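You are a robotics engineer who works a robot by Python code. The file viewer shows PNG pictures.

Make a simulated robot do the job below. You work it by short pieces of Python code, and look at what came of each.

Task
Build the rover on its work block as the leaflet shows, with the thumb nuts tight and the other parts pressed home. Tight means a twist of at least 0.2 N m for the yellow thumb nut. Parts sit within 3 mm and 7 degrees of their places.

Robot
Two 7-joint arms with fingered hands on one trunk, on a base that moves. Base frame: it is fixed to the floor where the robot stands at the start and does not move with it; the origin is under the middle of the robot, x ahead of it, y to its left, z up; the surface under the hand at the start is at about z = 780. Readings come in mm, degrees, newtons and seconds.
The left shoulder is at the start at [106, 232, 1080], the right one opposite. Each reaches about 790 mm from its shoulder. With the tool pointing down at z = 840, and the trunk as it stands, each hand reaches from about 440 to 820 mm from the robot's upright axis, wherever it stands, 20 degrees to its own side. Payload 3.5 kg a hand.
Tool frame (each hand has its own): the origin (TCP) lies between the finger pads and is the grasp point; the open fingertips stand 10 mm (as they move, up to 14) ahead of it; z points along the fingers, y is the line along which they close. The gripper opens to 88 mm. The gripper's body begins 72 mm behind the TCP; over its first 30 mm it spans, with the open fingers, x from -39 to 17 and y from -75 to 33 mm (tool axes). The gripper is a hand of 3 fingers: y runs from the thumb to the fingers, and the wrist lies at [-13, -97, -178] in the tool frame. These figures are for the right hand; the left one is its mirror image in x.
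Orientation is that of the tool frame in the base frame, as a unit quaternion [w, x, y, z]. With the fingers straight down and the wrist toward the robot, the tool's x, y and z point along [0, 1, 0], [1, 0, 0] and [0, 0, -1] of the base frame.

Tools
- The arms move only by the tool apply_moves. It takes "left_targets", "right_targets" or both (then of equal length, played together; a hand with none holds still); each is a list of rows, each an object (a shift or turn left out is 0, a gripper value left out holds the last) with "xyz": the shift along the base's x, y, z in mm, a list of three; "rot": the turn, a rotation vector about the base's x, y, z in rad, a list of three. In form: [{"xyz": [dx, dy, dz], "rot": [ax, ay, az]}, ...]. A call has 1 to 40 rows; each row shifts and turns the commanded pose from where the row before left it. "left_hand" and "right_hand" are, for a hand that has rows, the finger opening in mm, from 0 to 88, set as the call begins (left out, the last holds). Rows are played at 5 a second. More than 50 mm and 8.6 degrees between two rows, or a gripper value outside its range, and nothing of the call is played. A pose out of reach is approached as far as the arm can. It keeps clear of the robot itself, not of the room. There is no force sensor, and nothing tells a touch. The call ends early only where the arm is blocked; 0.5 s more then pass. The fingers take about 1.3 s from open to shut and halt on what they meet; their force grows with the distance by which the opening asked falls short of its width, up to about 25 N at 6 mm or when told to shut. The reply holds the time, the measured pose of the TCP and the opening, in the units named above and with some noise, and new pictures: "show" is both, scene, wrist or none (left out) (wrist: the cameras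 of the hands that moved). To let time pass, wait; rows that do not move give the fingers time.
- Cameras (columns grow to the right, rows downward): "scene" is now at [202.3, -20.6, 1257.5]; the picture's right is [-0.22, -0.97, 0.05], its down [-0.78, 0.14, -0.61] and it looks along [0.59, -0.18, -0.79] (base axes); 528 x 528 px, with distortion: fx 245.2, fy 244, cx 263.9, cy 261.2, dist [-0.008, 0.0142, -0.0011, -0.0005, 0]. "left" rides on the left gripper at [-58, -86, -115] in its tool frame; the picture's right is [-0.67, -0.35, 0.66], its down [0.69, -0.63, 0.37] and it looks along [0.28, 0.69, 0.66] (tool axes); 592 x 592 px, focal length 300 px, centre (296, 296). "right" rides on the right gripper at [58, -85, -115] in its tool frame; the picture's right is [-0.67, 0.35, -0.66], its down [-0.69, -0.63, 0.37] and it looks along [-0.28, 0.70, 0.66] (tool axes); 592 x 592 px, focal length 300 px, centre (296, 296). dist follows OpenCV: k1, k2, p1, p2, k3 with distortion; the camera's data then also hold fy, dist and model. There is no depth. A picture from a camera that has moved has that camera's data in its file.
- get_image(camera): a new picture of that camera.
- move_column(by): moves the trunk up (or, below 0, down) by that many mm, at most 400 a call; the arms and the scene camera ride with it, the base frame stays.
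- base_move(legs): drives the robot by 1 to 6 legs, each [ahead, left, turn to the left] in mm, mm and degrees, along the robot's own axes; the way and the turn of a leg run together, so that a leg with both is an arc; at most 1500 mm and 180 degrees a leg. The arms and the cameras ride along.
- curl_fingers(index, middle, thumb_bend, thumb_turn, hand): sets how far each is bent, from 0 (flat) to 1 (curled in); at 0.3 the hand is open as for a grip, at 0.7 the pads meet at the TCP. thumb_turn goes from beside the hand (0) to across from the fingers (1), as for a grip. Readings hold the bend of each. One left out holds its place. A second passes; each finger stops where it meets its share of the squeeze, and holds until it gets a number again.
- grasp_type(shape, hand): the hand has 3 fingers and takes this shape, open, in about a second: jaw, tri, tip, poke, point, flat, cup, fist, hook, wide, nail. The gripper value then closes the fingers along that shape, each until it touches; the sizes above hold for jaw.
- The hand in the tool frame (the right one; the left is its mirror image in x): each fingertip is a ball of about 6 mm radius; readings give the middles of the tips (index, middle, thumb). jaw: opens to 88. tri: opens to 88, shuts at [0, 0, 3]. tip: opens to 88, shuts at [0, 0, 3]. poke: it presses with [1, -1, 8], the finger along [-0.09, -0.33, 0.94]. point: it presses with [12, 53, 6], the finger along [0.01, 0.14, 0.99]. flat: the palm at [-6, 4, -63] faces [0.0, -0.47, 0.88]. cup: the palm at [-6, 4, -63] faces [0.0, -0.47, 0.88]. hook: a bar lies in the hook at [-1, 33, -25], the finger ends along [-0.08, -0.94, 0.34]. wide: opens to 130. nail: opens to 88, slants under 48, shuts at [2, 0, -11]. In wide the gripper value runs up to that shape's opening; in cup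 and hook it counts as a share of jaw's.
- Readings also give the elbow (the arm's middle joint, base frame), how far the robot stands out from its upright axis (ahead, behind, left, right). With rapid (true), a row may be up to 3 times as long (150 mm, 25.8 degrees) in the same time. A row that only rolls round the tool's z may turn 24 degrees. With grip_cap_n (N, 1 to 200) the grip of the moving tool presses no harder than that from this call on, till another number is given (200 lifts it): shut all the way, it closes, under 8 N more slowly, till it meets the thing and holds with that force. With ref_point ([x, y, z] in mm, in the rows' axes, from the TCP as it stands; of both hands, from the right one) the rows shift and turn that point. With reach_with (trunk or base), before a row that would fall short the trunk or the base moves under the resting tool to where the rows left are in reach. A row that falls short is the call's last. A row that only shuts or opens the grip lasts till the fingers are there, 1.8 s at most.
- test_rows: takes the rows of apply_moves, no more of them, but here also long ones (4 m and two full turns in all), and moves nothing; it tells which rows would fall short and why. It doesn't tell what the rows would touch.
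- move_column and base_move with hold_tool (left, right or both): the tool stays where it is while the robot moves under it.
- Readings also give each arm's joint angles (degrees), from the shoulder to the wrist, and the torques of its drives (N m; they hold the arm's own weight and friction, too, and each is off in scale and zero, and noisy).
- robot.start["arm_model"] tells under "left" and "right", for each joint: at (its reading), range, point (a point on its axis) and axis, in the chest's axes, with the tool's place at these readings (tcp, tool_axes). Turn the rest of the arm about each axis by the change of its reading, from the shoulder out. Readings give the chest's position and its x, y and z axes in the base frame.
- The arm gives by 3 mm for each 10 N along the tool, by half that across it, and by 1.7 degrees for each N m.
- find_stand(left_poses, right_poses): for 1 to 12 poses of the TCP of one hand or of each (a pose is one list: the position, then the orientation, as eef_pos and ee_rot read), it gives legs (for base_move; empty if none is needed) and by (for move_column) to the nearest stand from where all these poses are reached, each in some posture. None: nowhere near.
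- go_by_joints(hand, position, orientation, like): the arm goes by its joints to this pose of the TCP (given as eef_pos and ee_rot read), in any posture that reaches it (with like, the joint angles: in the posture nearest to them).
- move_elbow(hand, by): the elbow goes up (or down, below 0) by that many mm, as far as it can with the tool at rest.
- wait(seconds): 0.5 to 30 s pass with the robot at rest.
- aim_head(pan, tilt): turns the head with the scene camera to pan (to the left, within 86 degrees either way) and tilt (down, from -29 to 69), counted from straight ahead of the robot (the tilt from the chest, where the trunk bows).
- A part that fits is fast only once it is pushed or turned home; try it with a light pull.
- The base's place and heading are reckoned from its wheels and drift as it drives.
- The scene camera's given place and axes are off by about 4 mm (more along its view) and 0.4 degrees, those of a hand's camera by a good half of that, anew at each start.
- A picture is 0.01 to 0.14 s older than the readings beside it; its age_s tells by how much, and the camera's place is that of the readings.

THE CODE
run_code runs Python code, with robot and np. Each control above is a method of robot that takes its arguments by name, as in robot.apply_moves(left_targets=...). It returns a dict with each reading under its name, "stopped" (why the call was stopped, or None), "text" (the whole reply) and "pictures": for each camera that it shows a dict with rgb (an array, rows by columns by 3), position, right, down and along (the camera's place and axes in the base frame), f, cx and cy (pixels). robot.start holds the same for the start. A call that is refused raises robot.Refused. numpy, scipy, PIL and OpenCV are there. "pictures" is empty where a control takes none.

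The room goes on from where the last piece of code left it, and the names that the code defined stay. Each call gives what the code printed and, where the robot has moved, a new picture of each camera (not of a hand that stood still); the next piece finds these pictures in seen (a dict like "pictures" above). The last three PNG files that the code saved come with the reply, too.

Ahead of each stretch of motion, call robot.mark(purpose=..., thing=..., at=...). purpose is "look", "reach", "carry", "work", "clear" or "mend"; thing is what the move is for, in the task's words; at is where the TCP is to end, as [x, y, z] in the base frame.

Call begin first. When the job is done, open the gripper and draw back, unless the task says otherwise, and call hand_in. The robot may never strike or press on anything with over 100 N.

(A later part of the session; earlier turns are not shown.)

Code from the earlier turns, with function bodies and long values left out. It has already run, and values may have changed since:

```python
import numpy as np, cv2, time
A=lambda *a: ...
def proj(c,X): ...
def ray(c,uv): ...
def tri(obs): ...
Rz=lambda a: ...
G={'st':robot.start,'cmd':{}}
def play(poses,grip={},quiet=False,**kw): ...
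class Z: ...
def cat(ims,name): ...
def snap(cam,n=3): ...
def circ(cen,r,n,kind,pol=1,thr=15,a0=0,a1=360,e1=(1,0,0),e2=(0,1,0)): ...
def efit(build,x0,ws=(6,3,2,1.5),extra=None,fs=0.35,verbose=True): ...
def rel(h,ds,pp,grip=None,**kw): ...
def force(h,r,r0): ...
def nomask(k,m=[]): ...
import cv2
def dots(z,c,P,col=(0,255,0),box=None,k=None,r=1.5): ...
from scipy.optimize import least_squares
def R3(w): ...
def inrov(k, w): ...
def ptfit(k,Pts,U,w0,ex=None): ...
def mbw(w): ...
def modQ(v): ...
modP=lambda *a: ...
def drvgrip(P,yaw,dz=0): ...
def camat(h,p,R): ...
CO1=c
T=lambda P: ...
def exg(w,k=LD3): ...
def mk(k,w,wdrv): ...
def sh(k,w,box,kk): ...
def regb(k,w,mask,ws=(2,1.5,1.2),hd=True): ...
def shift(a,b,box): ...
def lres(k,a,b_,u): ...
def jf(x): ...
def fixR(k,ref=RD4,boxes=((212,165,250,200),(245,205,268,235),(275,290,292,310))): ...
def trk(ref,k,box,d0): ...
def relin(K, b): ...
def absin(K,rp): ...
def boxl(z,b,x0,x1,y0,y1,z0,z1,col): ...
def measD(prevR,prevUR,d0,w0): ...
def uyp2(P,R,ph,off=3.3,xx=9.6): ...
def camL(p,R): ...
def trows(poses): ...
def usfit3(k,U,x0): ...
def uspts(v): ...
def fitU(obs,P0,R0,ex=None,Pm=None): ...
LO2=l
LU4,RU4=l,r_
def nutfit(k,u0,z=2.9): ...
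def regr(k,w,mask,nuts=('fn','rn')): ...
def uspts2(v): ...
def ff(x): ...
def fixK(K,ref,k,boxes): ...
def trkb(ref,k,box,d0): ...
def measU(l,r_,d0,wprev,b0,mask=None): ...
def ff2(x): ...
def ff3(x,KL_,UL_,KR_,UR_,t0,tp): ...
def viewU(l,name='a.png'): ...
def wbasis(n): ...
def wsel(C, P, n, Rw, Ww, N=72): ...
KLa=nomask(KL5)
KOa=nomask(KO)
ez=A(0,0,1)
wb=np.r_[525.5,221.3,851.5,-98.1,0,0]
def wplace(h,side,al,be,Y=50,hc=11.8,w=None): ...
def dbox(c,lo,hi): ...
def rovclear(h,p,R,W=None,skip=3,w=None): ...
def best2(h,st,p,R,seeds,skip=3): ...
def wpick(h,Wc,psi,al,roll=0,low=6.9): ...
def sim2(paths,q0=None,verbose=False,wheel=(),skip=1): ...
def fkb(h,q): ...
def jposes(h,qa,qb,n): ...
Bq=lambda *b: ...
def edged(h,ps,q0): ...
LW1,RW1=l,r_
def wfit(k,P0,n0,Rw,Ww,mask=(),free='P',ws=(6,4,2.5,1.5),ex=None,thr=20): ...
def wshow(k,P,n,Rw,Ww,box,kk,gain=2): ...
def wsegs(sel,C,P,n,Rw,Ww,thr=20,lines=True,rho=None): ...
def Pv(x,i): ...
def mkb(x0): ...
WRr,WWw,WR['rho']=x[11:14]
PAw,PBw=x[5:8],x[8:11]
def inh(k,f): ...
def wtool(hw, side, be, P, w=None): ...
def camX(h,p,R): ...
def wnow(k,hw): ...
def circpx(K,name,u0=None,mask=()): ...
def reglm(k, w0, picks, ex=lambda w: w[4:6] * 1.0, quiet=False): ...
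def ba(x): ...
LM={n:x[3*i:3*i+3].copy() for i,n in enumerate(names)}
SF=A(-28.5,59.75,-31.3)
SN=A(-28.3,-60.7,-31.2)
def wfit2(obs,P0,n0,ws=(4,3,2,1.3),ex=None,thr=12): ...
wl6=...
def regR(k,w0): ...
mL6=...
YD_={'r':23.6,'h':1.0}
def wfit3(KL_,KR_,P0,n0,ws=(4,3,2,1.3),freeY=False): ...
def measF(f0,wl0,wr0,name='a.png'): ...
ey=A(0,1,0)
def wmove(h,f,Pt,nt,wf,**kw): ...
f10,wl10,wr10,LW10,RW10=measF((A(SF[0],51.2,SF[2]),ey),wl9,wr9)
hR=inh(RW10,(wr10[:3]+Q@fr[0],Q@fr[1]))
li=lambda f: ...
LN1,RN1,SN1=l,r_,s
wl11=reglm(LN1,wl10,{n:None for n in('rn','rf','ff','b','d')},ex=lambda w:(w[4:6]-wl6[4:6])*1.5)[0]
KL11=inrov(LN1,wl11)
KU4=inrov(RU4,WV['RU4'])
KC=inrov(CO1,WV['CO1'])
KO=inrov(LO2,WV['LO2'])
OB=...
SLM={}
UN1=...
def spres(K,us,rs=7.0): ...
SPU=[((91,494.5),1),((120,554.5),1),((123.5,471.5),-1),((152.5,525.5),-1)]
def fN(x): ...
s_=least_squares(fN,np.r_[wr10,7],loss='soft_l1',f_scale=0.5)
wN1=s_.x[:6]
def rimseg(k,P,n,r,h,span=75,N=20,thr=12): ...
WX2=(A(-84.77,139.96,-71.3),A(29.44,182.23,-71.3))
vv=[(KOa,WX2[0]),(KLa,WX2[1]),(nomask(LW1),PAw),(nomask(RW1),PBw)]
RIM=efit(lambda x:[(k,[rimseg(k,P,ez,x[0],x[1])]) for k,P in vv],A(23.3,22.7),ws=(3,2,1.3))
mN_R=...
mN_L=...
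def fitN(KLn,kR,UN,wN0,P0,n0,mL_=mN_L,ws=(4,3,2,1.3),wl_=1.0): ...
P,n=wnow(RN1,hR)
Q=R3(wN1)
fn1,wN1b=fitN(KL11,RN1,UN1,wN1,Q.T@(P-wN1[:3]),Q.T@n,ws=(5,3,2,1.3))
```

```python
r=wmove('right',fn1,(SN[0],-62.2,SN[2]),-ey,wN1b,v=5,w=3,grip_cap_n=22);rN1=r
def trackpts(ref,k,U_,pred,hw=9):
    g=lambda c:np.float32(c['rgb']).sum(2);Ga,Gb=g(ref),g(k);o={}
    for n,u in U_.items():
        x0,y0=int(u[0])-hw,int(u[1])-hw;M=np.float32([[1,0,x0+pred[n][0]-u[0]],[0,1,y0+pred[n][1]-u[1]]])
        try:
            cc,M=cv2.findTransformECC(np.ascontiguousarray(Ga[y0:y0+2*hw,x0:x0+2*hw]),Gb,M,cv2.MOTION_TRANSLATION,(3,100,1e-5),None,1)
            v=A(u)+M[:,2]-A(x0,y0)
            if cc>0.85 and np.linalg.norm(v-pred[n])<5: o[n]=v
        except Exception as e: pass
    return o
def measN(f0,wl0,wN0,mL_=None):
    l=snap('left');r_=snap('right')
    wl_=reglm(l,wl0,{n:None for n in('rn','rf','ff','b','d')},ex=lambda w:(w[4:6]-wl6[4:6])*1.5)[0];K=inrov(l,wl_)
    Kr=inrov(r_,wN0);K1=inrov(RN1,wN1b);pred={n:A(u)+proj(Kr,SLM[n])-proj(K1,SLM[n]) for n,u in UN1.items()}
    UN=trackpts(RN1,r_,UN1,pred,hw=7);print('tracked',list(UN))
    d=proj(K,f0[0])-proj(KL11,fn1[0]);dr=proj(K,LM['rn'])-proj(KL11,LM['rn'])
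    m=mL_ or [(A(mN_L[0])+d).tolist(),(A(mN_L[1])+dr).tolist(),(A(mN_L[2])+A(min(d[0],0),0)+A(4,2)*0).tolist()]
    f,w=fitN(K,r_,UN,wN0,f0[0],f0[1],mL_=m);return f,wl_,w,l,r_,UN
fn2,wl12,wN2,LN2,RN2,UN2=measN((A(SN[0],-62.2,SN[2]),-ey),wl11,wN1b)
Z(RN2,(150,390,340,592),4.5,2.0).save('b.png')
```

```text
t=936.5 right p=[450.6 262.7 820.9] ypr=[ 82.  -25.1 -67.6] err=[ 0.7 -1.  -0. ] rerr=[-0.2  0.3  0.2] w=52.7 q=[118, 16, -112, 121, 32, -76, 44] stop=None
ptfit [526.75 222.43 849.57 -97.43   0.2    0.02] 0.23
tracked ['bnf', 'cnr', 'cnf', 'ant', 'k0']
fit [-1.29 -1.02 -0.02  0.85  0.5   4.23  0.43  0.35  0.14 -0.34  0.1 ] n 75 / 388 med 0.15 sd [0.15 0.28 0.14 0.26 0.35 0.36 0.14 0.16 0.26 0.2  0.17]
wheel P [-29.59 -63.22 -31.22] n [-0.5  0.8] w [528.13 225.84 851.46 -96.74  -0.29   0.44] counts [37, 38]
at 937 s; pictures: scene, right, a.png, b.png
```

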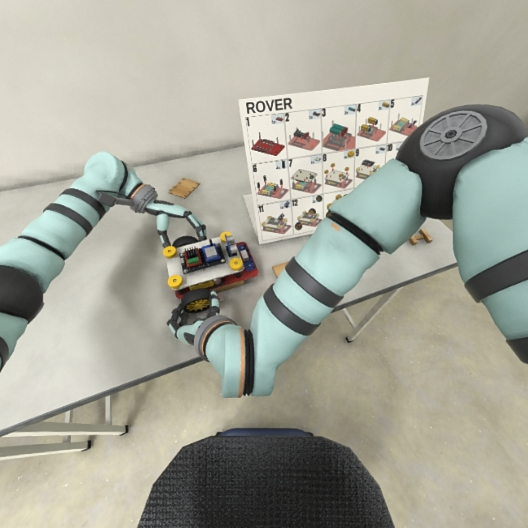

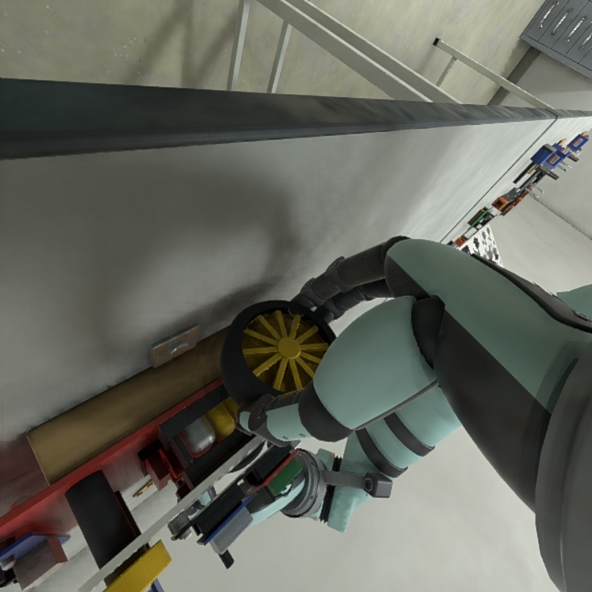

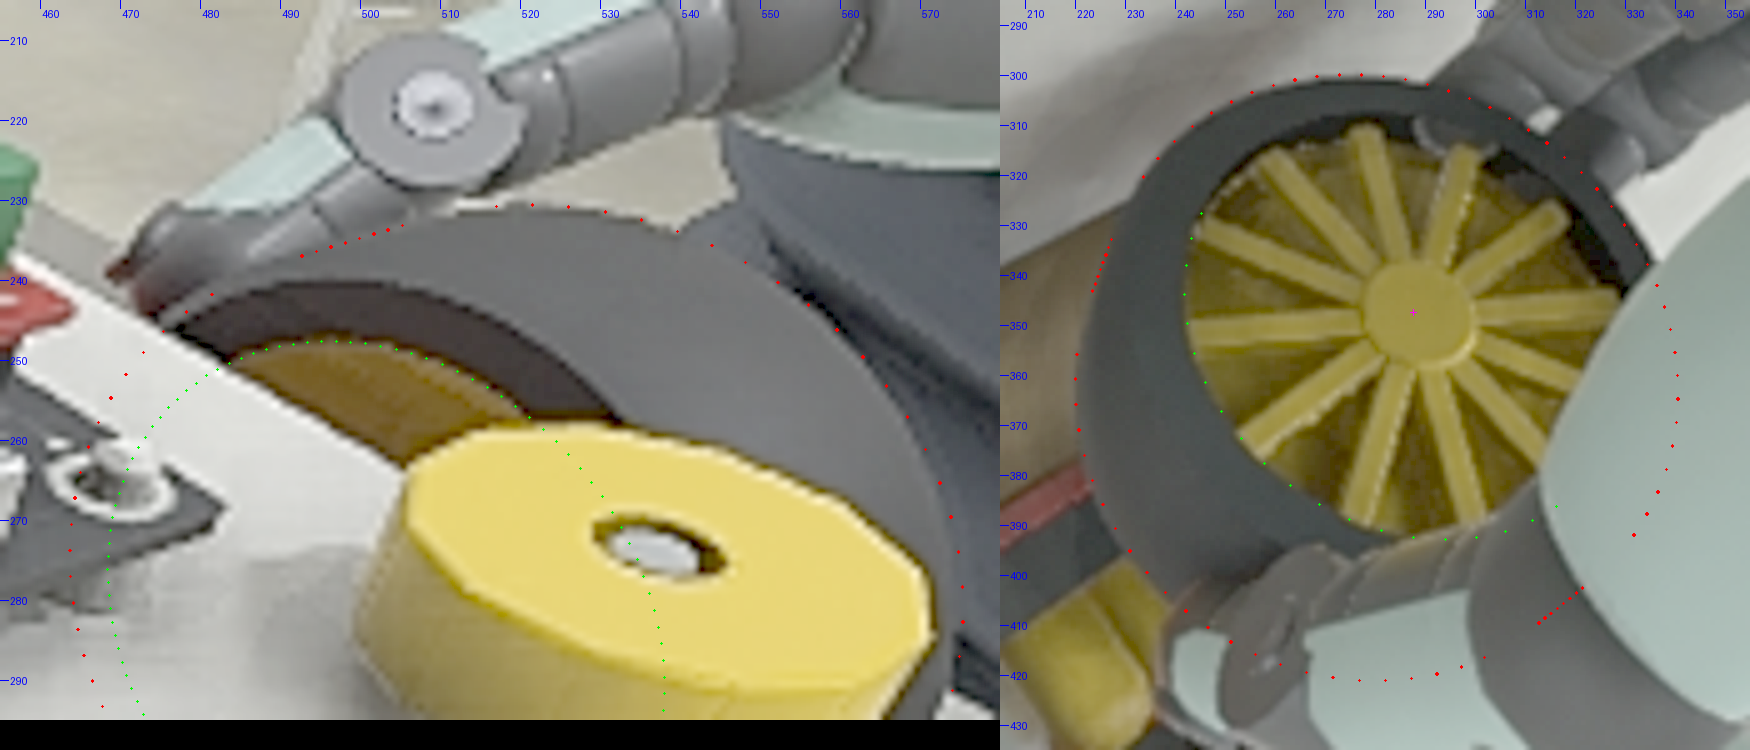

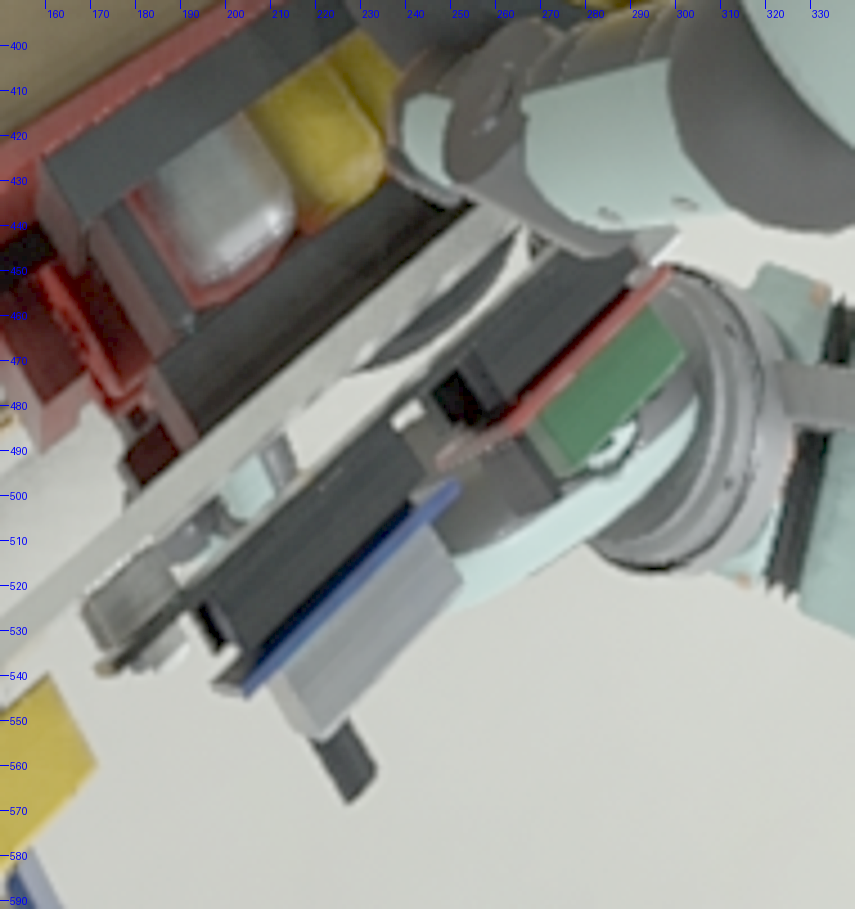

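```python
SN2=snap('scene',6)
cat([Z(RN2,(195,440,310,575),7,2.0,ticks=5).im,Z(RN2,(148,410,195,460),14,2.2,ticks=5).im],'a.png')
Z(SN2,(158,225,248,325),10,1.7,ticks=5).save('b.png')
```

```text
at 937 s; pictures: a.png, b.png
```

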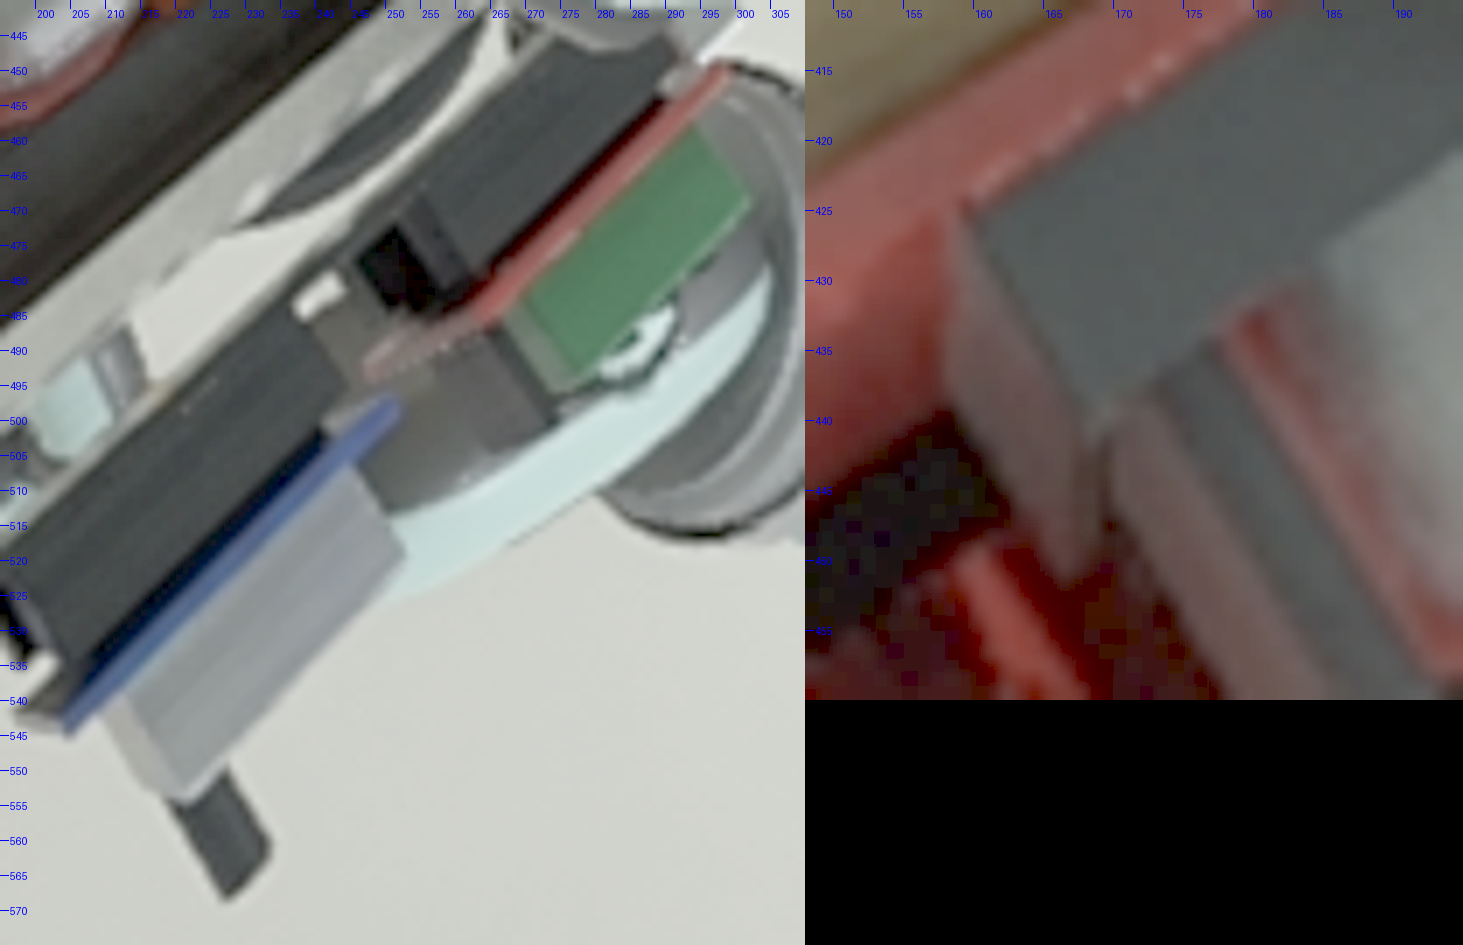

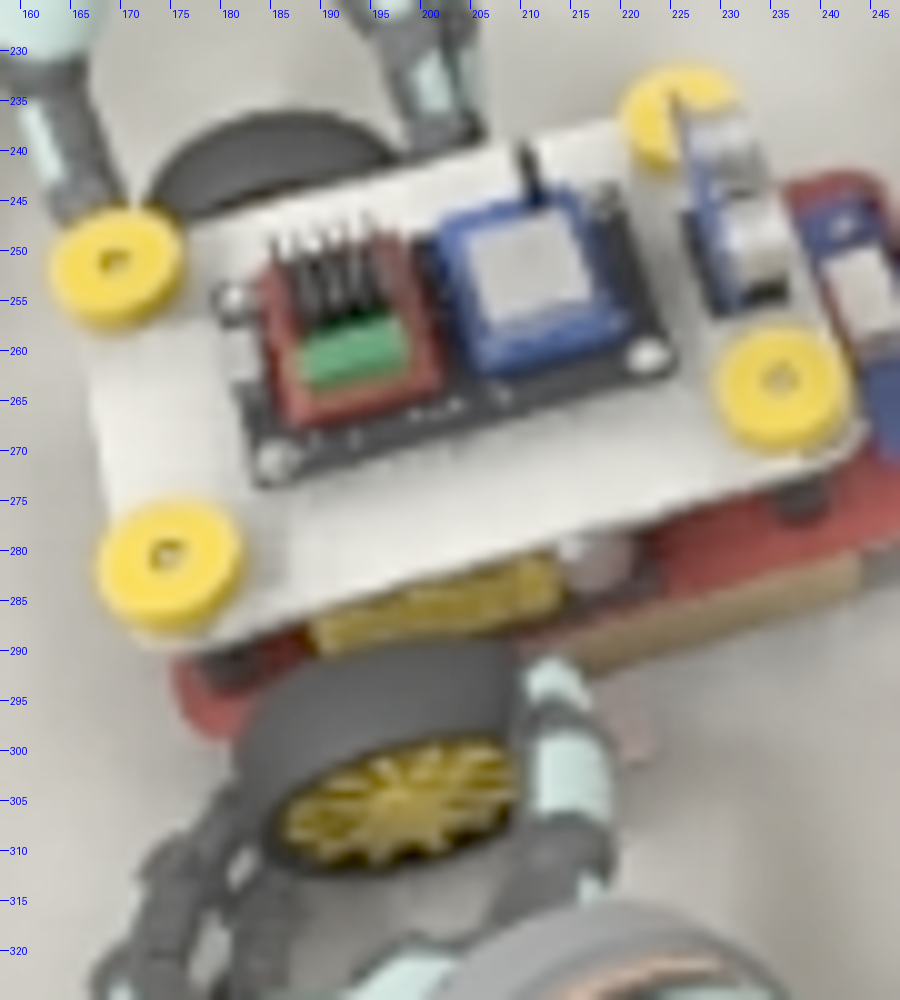

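```python
UN2={'gnr':(302.5,468.7),'gnf':(277.7,494.5),'gnr0':(294.2,457.7),'rnr':(299.3,450.7),'bnf':(204.8,545.2),'bnr':(252.3,499),'cnr':(253.3,519.3),'cnf':(222,553.3),'ant':(230.7,565),'k0':(159.8,425),'k1':(169,439.3)}
KL12=inrov(LN2,wl12)
w0=ptfit(RN2,SLM,UN2,wN1b,ex=lambda w:np.r_[(w[3]+97.3)*0.7,w[4:6]*1.5])
mL12=[[(440,200),(440,248),(475,248),(484,239),(508,229),(520,200)],mN_L[1],[(538,200),(600,200),(600,300),(574,270),(560,244),(538,238)]]
fn2,wN2=fitN(KL12,RN2,UN2,w0,fn2[0],fn2[1],mL_=mL12)
K=inrov(RN2,wN2);print({n:(proj(K,SLM[n])-A(u)).round(1).tolist() for n,u in UN2.items()})
# scene check
PS={'rn':LM['rn'],'rf':LM['rf'],'fn':LM['fn'],'a':LM['a']+A(0,0,1),'c':LM['c']+A(0,0,1),'b':LM['b']+A(0,0,1)}
wS=ptfit(SN2,PS,{'rn':(175,280.5),'rf':(169.6,251),'fn':(236,262.8),'a':(185.7,271),'c':(222.7,260.6),'b':(181.5,254.8)},wb,ex=lambda w:np.r_[w[4:6]*1,(w[2]-851)*0.05])
KS=inrov(SN2,wS)
def scfit(KS,f,show=True):
    aa,bb,n=wbasis(f[1])
    x=efit(lambda x:[(nomask(KS),[rimseg(KS,f[0]+A(x[0],x[1],0),n,*RIM,span=100,N=30,thr=8)])],A(0.,0.),ws=(1.5,1.2));print('scene says dX,dY',x.round(2))
    z=Z(KS,(170,275,225,320),16,1.9,ticks=5);dots(z,KS,rimseg(KS,f[0],n,*RIM,span=180,N=40)[0],(0,255,0),box=(170,275),k=16,r=1.5);z.dot(f[0]+n*21.7,(255,0,0,255),6)
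    for s_ in wsegs(wsel(KS['position'],*f),KS['position'],*f): dots(z,KS,s_[0],(255,0,0),box=(170,275),k=16,r=1.2)
    z.save('b.png')
scfit(KS,fn2)
```

```text
ptfit [526.   225.28 852.06 -97.13  -0.17   0.33] 2.2
fit [-0.02  0.6   0.21 -0.75 -0.73 -0.36 -0.05  0.    0.19  0.16  0.17] n 76 / 387 med 0.22 sd [0.14 0.2  0.1  0.25 0.28 0.26 0.09 0.08 0.17 0.1  0.14]
wheel P [-29.61 -62.63 -31.01] n [0.2 0.1] w [525.64 225.23 852.07 -96.95  -0.01   0.5 ] counts [34, 42]
{'gnr': [-0.4, -0.2], 'gnf': [0.3, 0.3], 'gnr0': [0.0, 0.1], 'rnr': [-0.2, -0.1], 'bnf': [-0.0, -0.1], 'bnr': [0.4, -0.8], 'cnr': [1.0, 0.9], 'cnf': [-2.6, 0.7], 'ant': [-0.1, -0.2], 'k0': [0.2, 0.2], 'k1': [-0.9, -0.5]}
ptfit [519.84 218.91 859.17 -97.19   0.09   0.06] 0.57
fit [-1.45  0.05] n 30 / 30 med 0.1 sd [0.24 0.16]
scene says dX,dY [-1.45  0.05]
at 937 s; pictures: a.png, b.png
```

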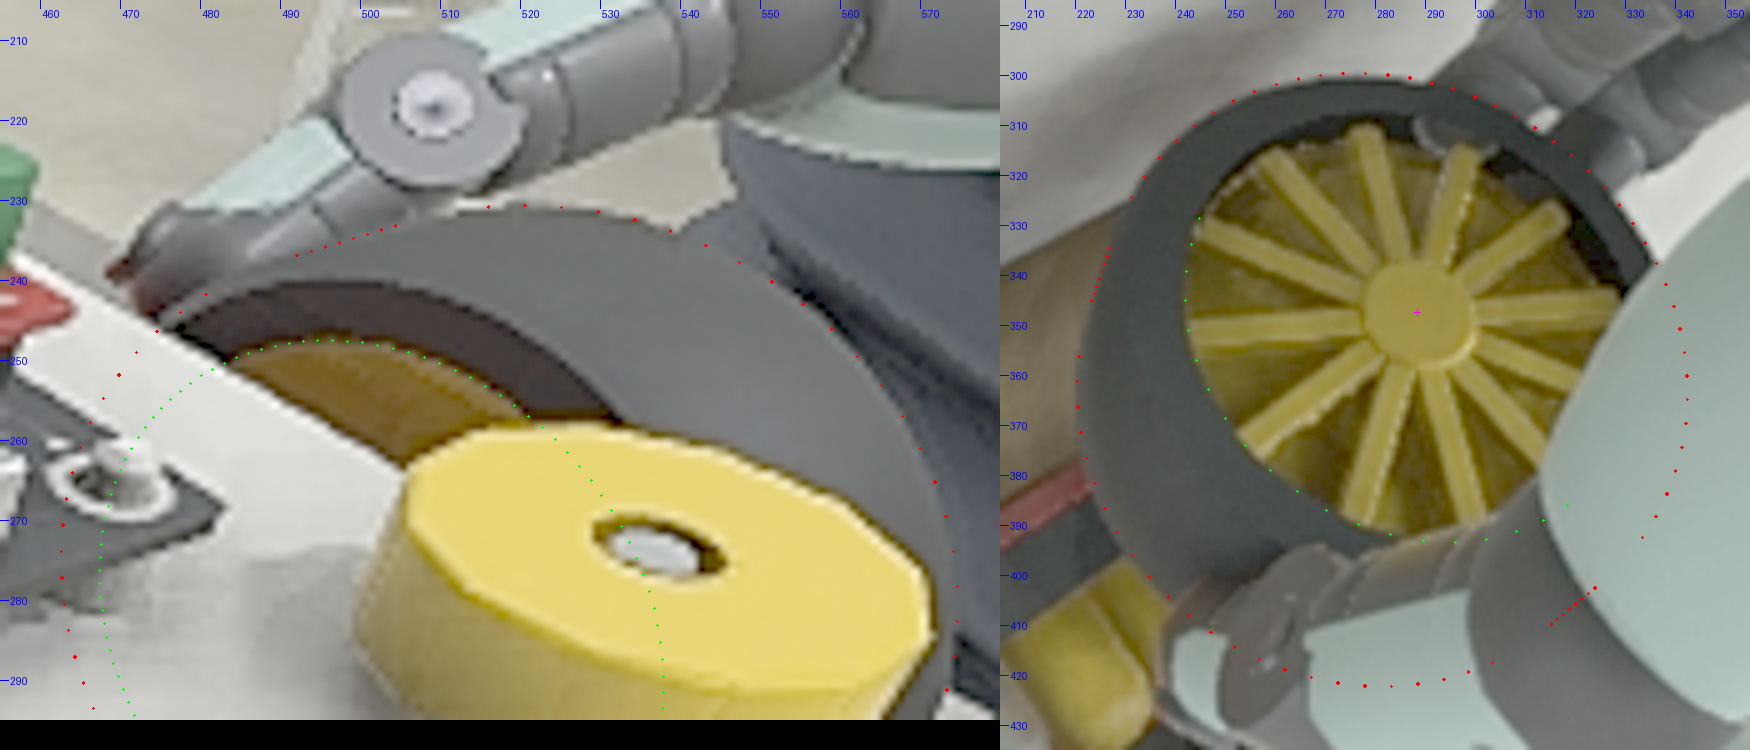

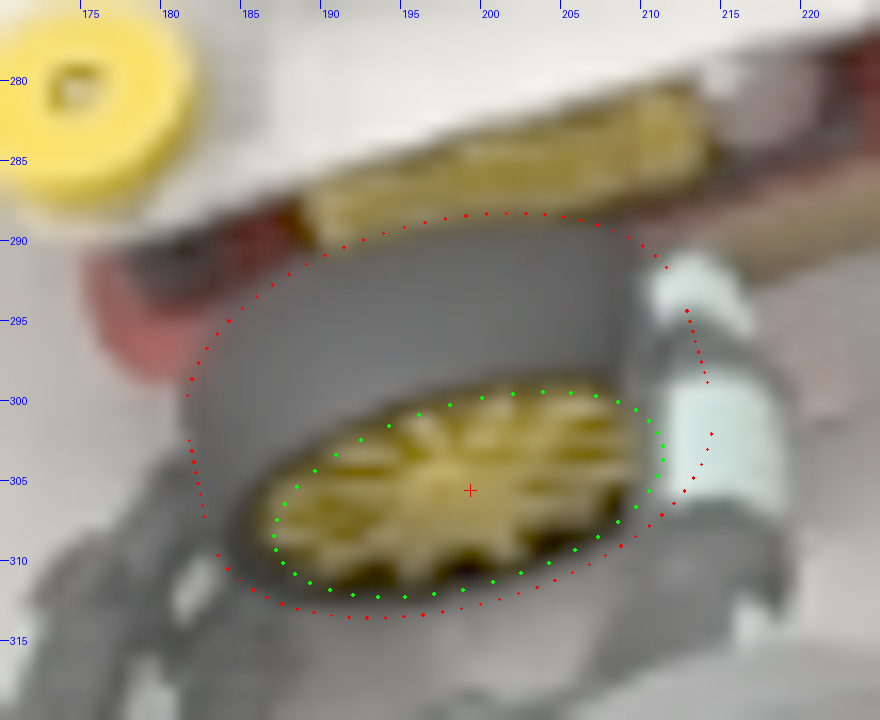

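```python
r=rel('right',[(1.45,1.7,-0.15)],wN2,grip_cap_n=22);rN1=r
def measN(f0,wl0,wN0,refk,refU,refw,mL_,name='a.png'):
    l=snap('left');r_=snap('right')
    wl_=reglm(l,wl0,{n:None for n in('rn','rf','ff','b','d')},ex=lambda w:(w[4:6]-wl6[4:6])*1.5)[0];K=inrov(l,wl_)
    Kr=inrov(r_,wN0);K1=inrov(refk,refw);pred={n:A(u)+proj(Kr,SLM[n])-proj(K1,SLM[n]) for n,u in refU.items()}
    UN=trackpts(refk,r_,refU,pred,hw=6);print('tracked',{n:(u-A(refU[n])).round(1).tolist() for n,u in UN.items()})
    f,w=fitN(K,r_,UN,wN0,f0[0],f0[1],mL_=mL_);return f,wl_,w,l,r_,UN
UN2b={n:u for n,u in UN2.items() if n not in('cnf',)}
fn3,wl13,wN3,LN3,RN3,UN3=measN((fn2[0]+A(1.45,1.7,-0.15),fn2[1]),wl12,wN2,RN2,UN2b,wN2,mL12)
```

```text
t=937.0 right p=[450.4 261.2 820.7] ypr=[ 82.1 -25.1 -67.4] err=[-1.  -0.9 -0.1] rerr=[-0.1  0.4  0.3] w=52.7 q=[118, 16, -112, 121, 32, -75, 44] stop=None
ptfit [526.83 222.44 849.53 -97.42   0.18   0.04] 0.25
tracked {'gnr': [1.7, -1.6], 'gnf': [3.0, -2.6], 'rnr': [1.9, -1.8], 'bnf': [3.6, -3.5], 'bnr': [3.1, -2.9], 'cnr': [3.4, -2.8], 'ant': [3.5, -3.4], 'k0': [3.4, -4.0]}
fit [ 0.54 -0.38  0.31  0.37  0.12 -1.51  0.19 -0.7  -0.02  0.16 -0.27] n 72 / 388 med 0.18 sd [0.15 0.24 0.12 0.25 0.31 0.3  0.11 0.1  0.2  0.14 0.16]
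wheel P [-27.62 -61.31 -30.85] n [0.1 0.5] w [524.14 225.42 851.36 -96.97   0.14   0.24] counts [31, 41]
at 937 s; pictures: scene, a.png
```

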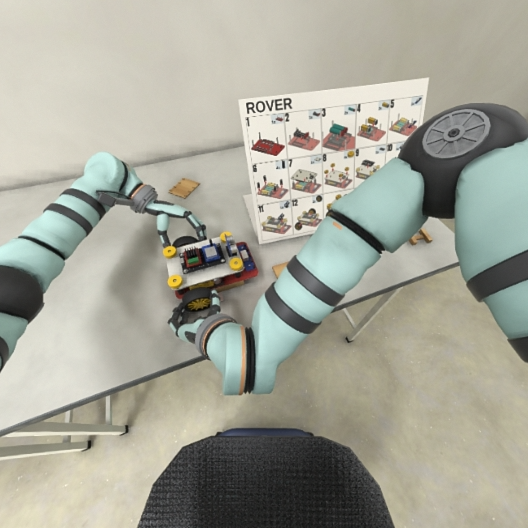

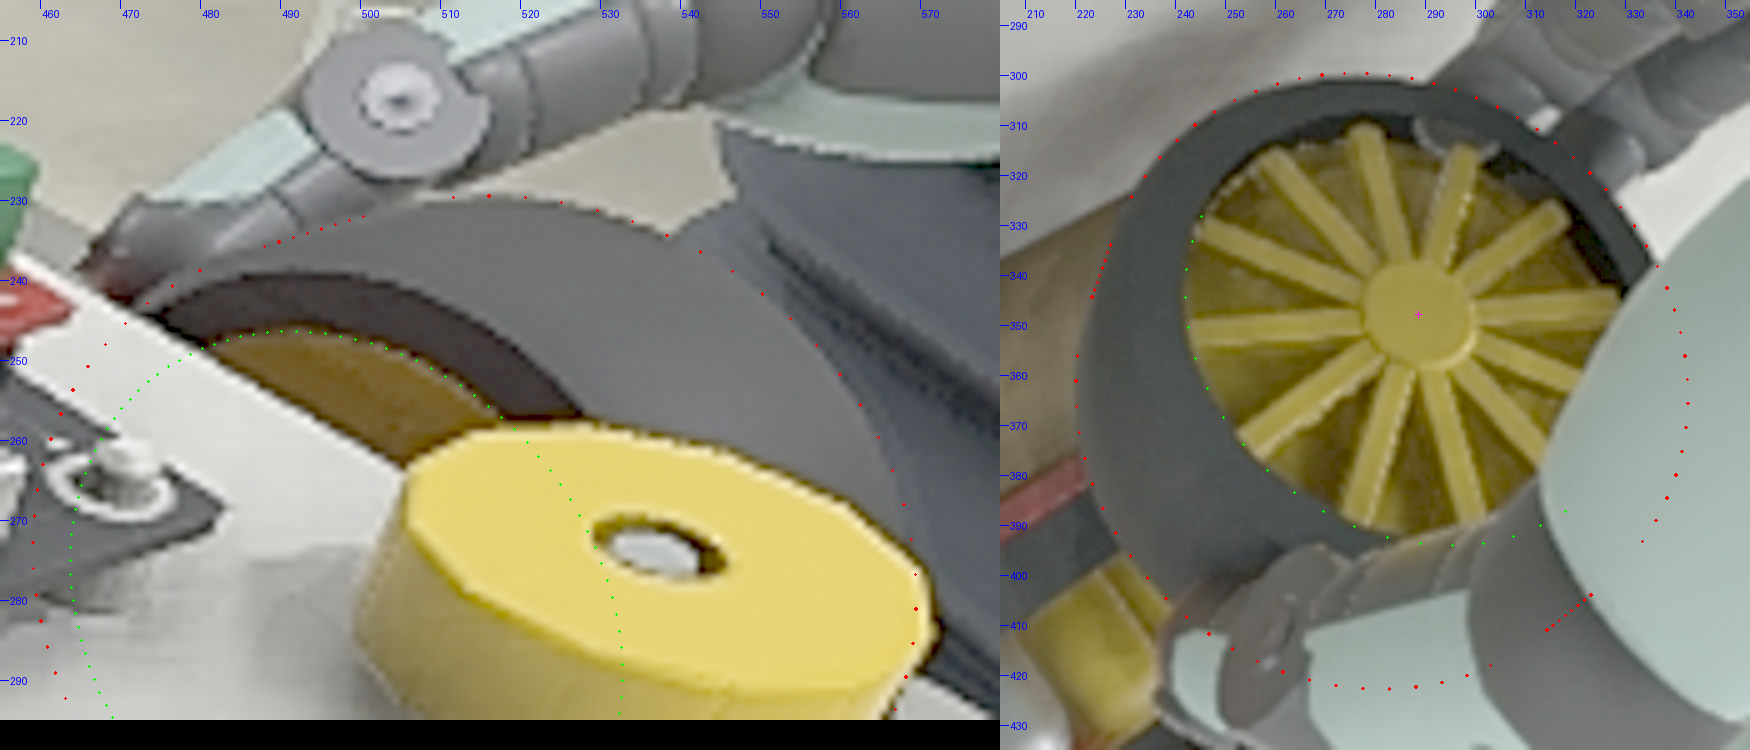

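```python
robot.mark(purpose='work',thing='near wheel',at=[462.,259.,820.])
r=rel('right',[(-0.45,0.6,-0.3),(-0.45,2.3,-0.3),(-0.45,4.3,-0.3)],wN2,grip_cap_n=22);print('F',force('right',r,rN1),'left',force('left',r,rN1))
mL13=[[(440,200),(440,248),(470,248),(478,239),(502,230),(514,200)],mN_L[1],[(536,200),(600,200),(600,300),(566,270),(554,246),(536,238)]]
fn4,wl14,wN4,LN4,RN4,UN4=measN((fn3[0]+A(-0.45,4,-0.3),fn3[1]),wl13,wN3,RN2,UN2b,wN2,mL13)
print('rover in left picture moved',shift(LN3,LN4,(380,295,445,345)))
```

```text
t=938.1 right p=[456.  262.8 819.8] ypr=[ 82.1 -25.1 -67.6] err=[ 0.2  0.8 -0.7] rerr=[-0.2  0.3  0.3] w=52.0 q=[118, 16, -112, 120, 32, -74, 44] stop=None
F [0.1 0.3 0.2] left [ 0.4 -0.  -0.1]
ptfit [526.96 222.41 849.6  -97.54   0.2    0.02] 0.17
tracked {'gnr': [3.7, 1.3], 'gnf': [4.9, -0.8], 'gnr0': [5.5, -1.2], 'rnr': [4.3, -0.7], 'bnf': [4.1, 1.0], 'bnr': [4.4, 0.3], 'cnr': [5.0, -0.3], 'ant': [4.3, 1.6], 'k0': [2.2, -3.3]}
fit [-1.08  1.15 -0.4   0.65 -0.44  0.3   0.82  0.15 -0.27 -0.11 -0.03] n 71 / 388 med 0.19 sd [0.15 0.22 0.11 0.24 0.29 0.3  0.11 0.1  0.2  0.13 0.17]
wheel P [-29.15 -56.16 -31.56] n [0.6 1.1] w [524.44 226.24 851.52 -97.24   0.04   0.21] counts [31, 40]
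rover in left picture moved (array([-0.46,  0.2 ], dtype=float32), 0.961)
at 938 s; pictures: scene, right, a.png
```

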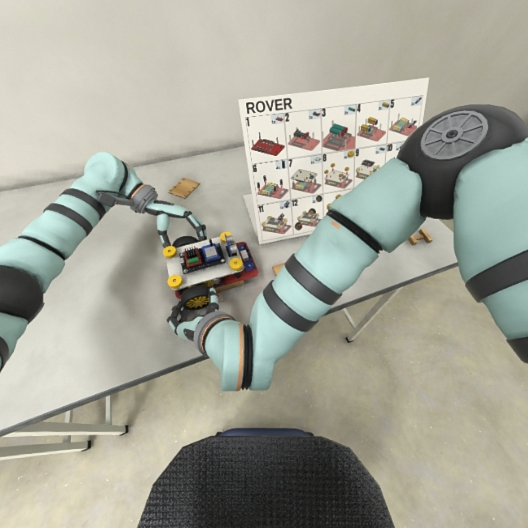

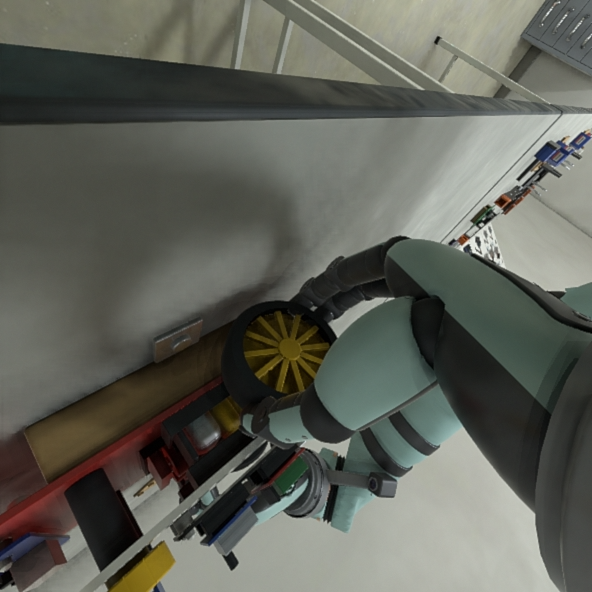

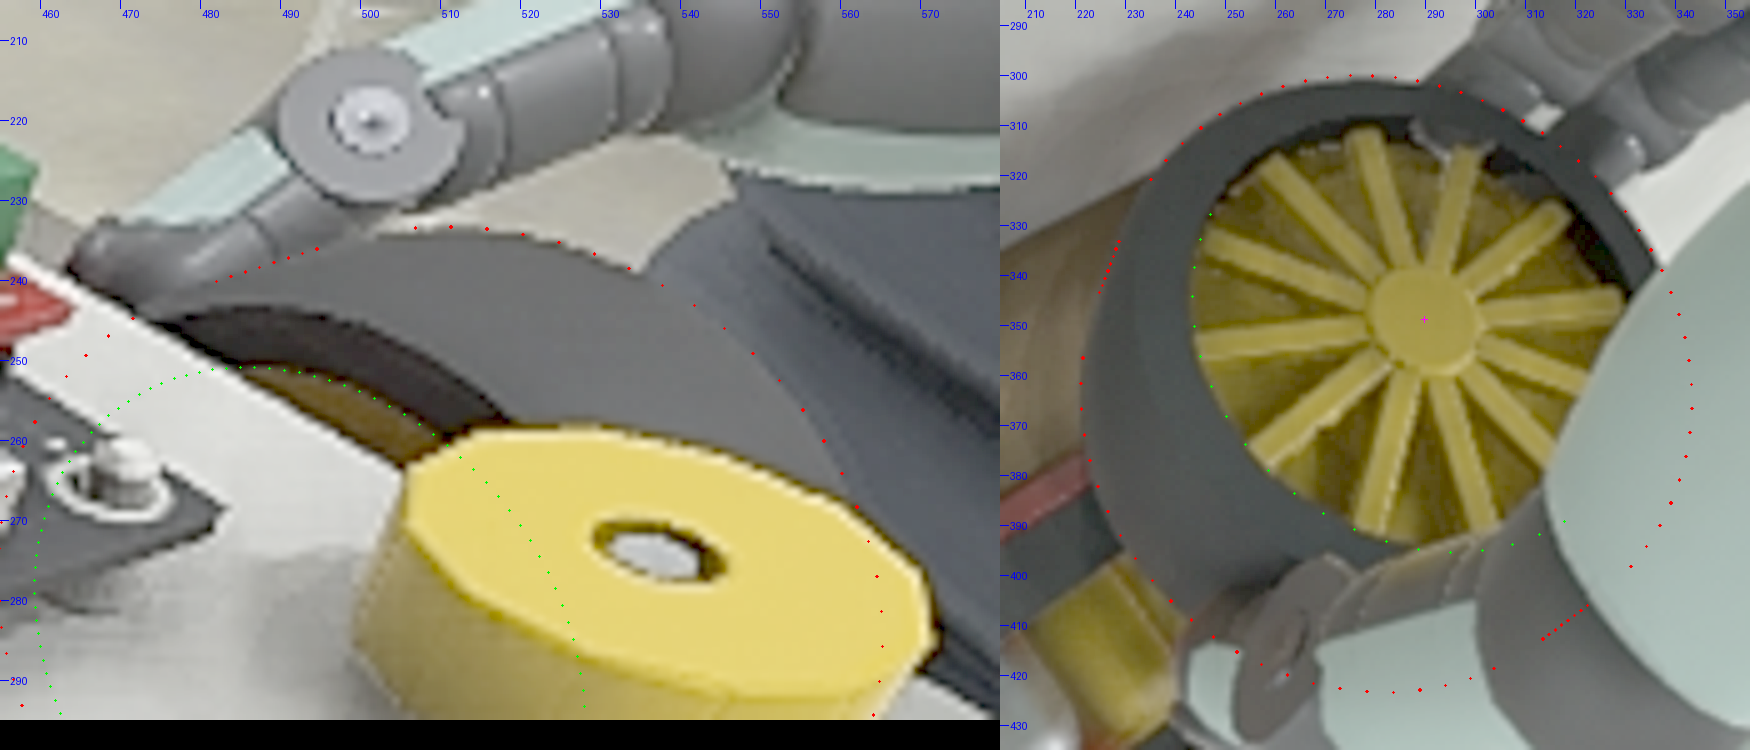

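```python
def both(dl,dr,wf=None,cap=25,**kw):
    wf=wl14 if wf is None else wf;Q=Rz(wf[3]);pl,Rl=G['cmd']['left'];pr,Rr=G['cmd']['right']
    r=play({'left':[(pl+Q@A(d),Rl) for d in dl],'right':[(pr+Q@A(d),Rr) for d in dr]},grip_cap_n=cap,**kw)
    print('F left',(Q.T@force('left',r,rN1)).round(1),'F right',(Q.T@force('right',r,rN1)).round(1));return r
r=both([(0,0,0),(0,0,0),(0,-0.9,0),(0,-1.8,0)],[(0.3,2.2,0.2),(0.4,4.5,0.2),(0.4,5.4,0.2),(0.4,6.3,0.2)],cap=22)
def measB(name='b.png'):
    global wlB,fF
    l=snap('left');r_=snap('right')
    wlB=reglm(l,wlB,{n:None for n in('rn','rf','ff','b','d')},ex=lambda w:(w[4:6]-wl6[4:6])*1.5)[0];K=inrov(l,wlB)
    k=nomask(K,mL6[:1]);fF=wfit2([k],fF[0],fF[1],ex=lambda P,n:np.r_[(P[0]-SF[0])*2,(P[2]-SF[2])*2],thr=8);print('far wheel',fF[0].round(2),np.degrees(fF[1][[0,2]]).round(1))
    cat([wshow(K,*fF,(260,270,390,420),5,2.3).im,Z(r_,(150,290,340,440),5,2.3).im],name);return l,r_
wlB=wl14;fF=f10
LB1,RB1=measB()
mL14=[[(440,200),(440,250),(464,250),(472,243),(494,234),(510,200)],mN_L[1],[(528,200),(600,200),(600,300),(560,270),(548,252),(528,242)]]
fn5,wl15,wN5,LN5,RN5,UN5=measN((fn4[0]+A(0.4,6,0.2),fn4[1]),wlB,wN4,RN4,UN4,wN4,mL14)
```

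```text
t=939.4 left p=[593.2 242.4 820.3] ypr=[-98.8   3.  -42.1] err=[-1.  -1.2  1.2] rerr=[-0.2 -0.  -0.4] w=51.6 q=[67, 41, -33, 53, 153, -120, 3] stop=None
t=939.4 right p=[461.2 260.6 820. ] ypr=[ 82.1 -25.1 -67.5] err=[-0.7 -0.2 -0.7] rerr=[-0.1  0.4  0.3] w=52.3 q=[118, 16, -112, 119, 31, -73, 43] stop=None
F left [-0.6 -0.2  0.7] F right [-1.1  3.3 -1.1]
ptfit [526.12 221.53 848.96 -97.62   0.18   0.02] 0.22
fit [-0.27 -6.49 -1.13 10.38 -2.94] n 45 / 103 med 0.15 sd [0.14 0.06 0.13 0.11 0.17]
far wheel [-28.58  43.98 -31.42] [  3.5 -10.5]
ptfit [526.13 221.54 848.96 -97.63   0.18   0.01] 0.21
tracked {'gnf': [2.7, -2.4], 'rnr': [1.8, -2.7], 'bnf': [1.6, -2.8], 'bnr': [2.1, -3.4], 'cnr': [2.7, -2.4], 'ant': [2.0, -2.1], 'k0': [3.5, -8.2]}
fit [ 1.6  -2.04 -0.28 -1.96 -0.26  0.52 -1.13 -0.77 -0.96  0.45 -0.71] n 53 / 388 med 0.1 sd [0.19 0.25 0.14 0.39 0.35 0.35 0.13 0.13 0.24 0.17 0.19]
wheel P [-27.16 -52.2  -31.63] n [ 0.8 -0.8] w [524.96 225.11 850.74 -98.2    0.49  -0.5 ] counts [19, 34]
at 939 s; pictures: scene, right, b.png, a.png
```

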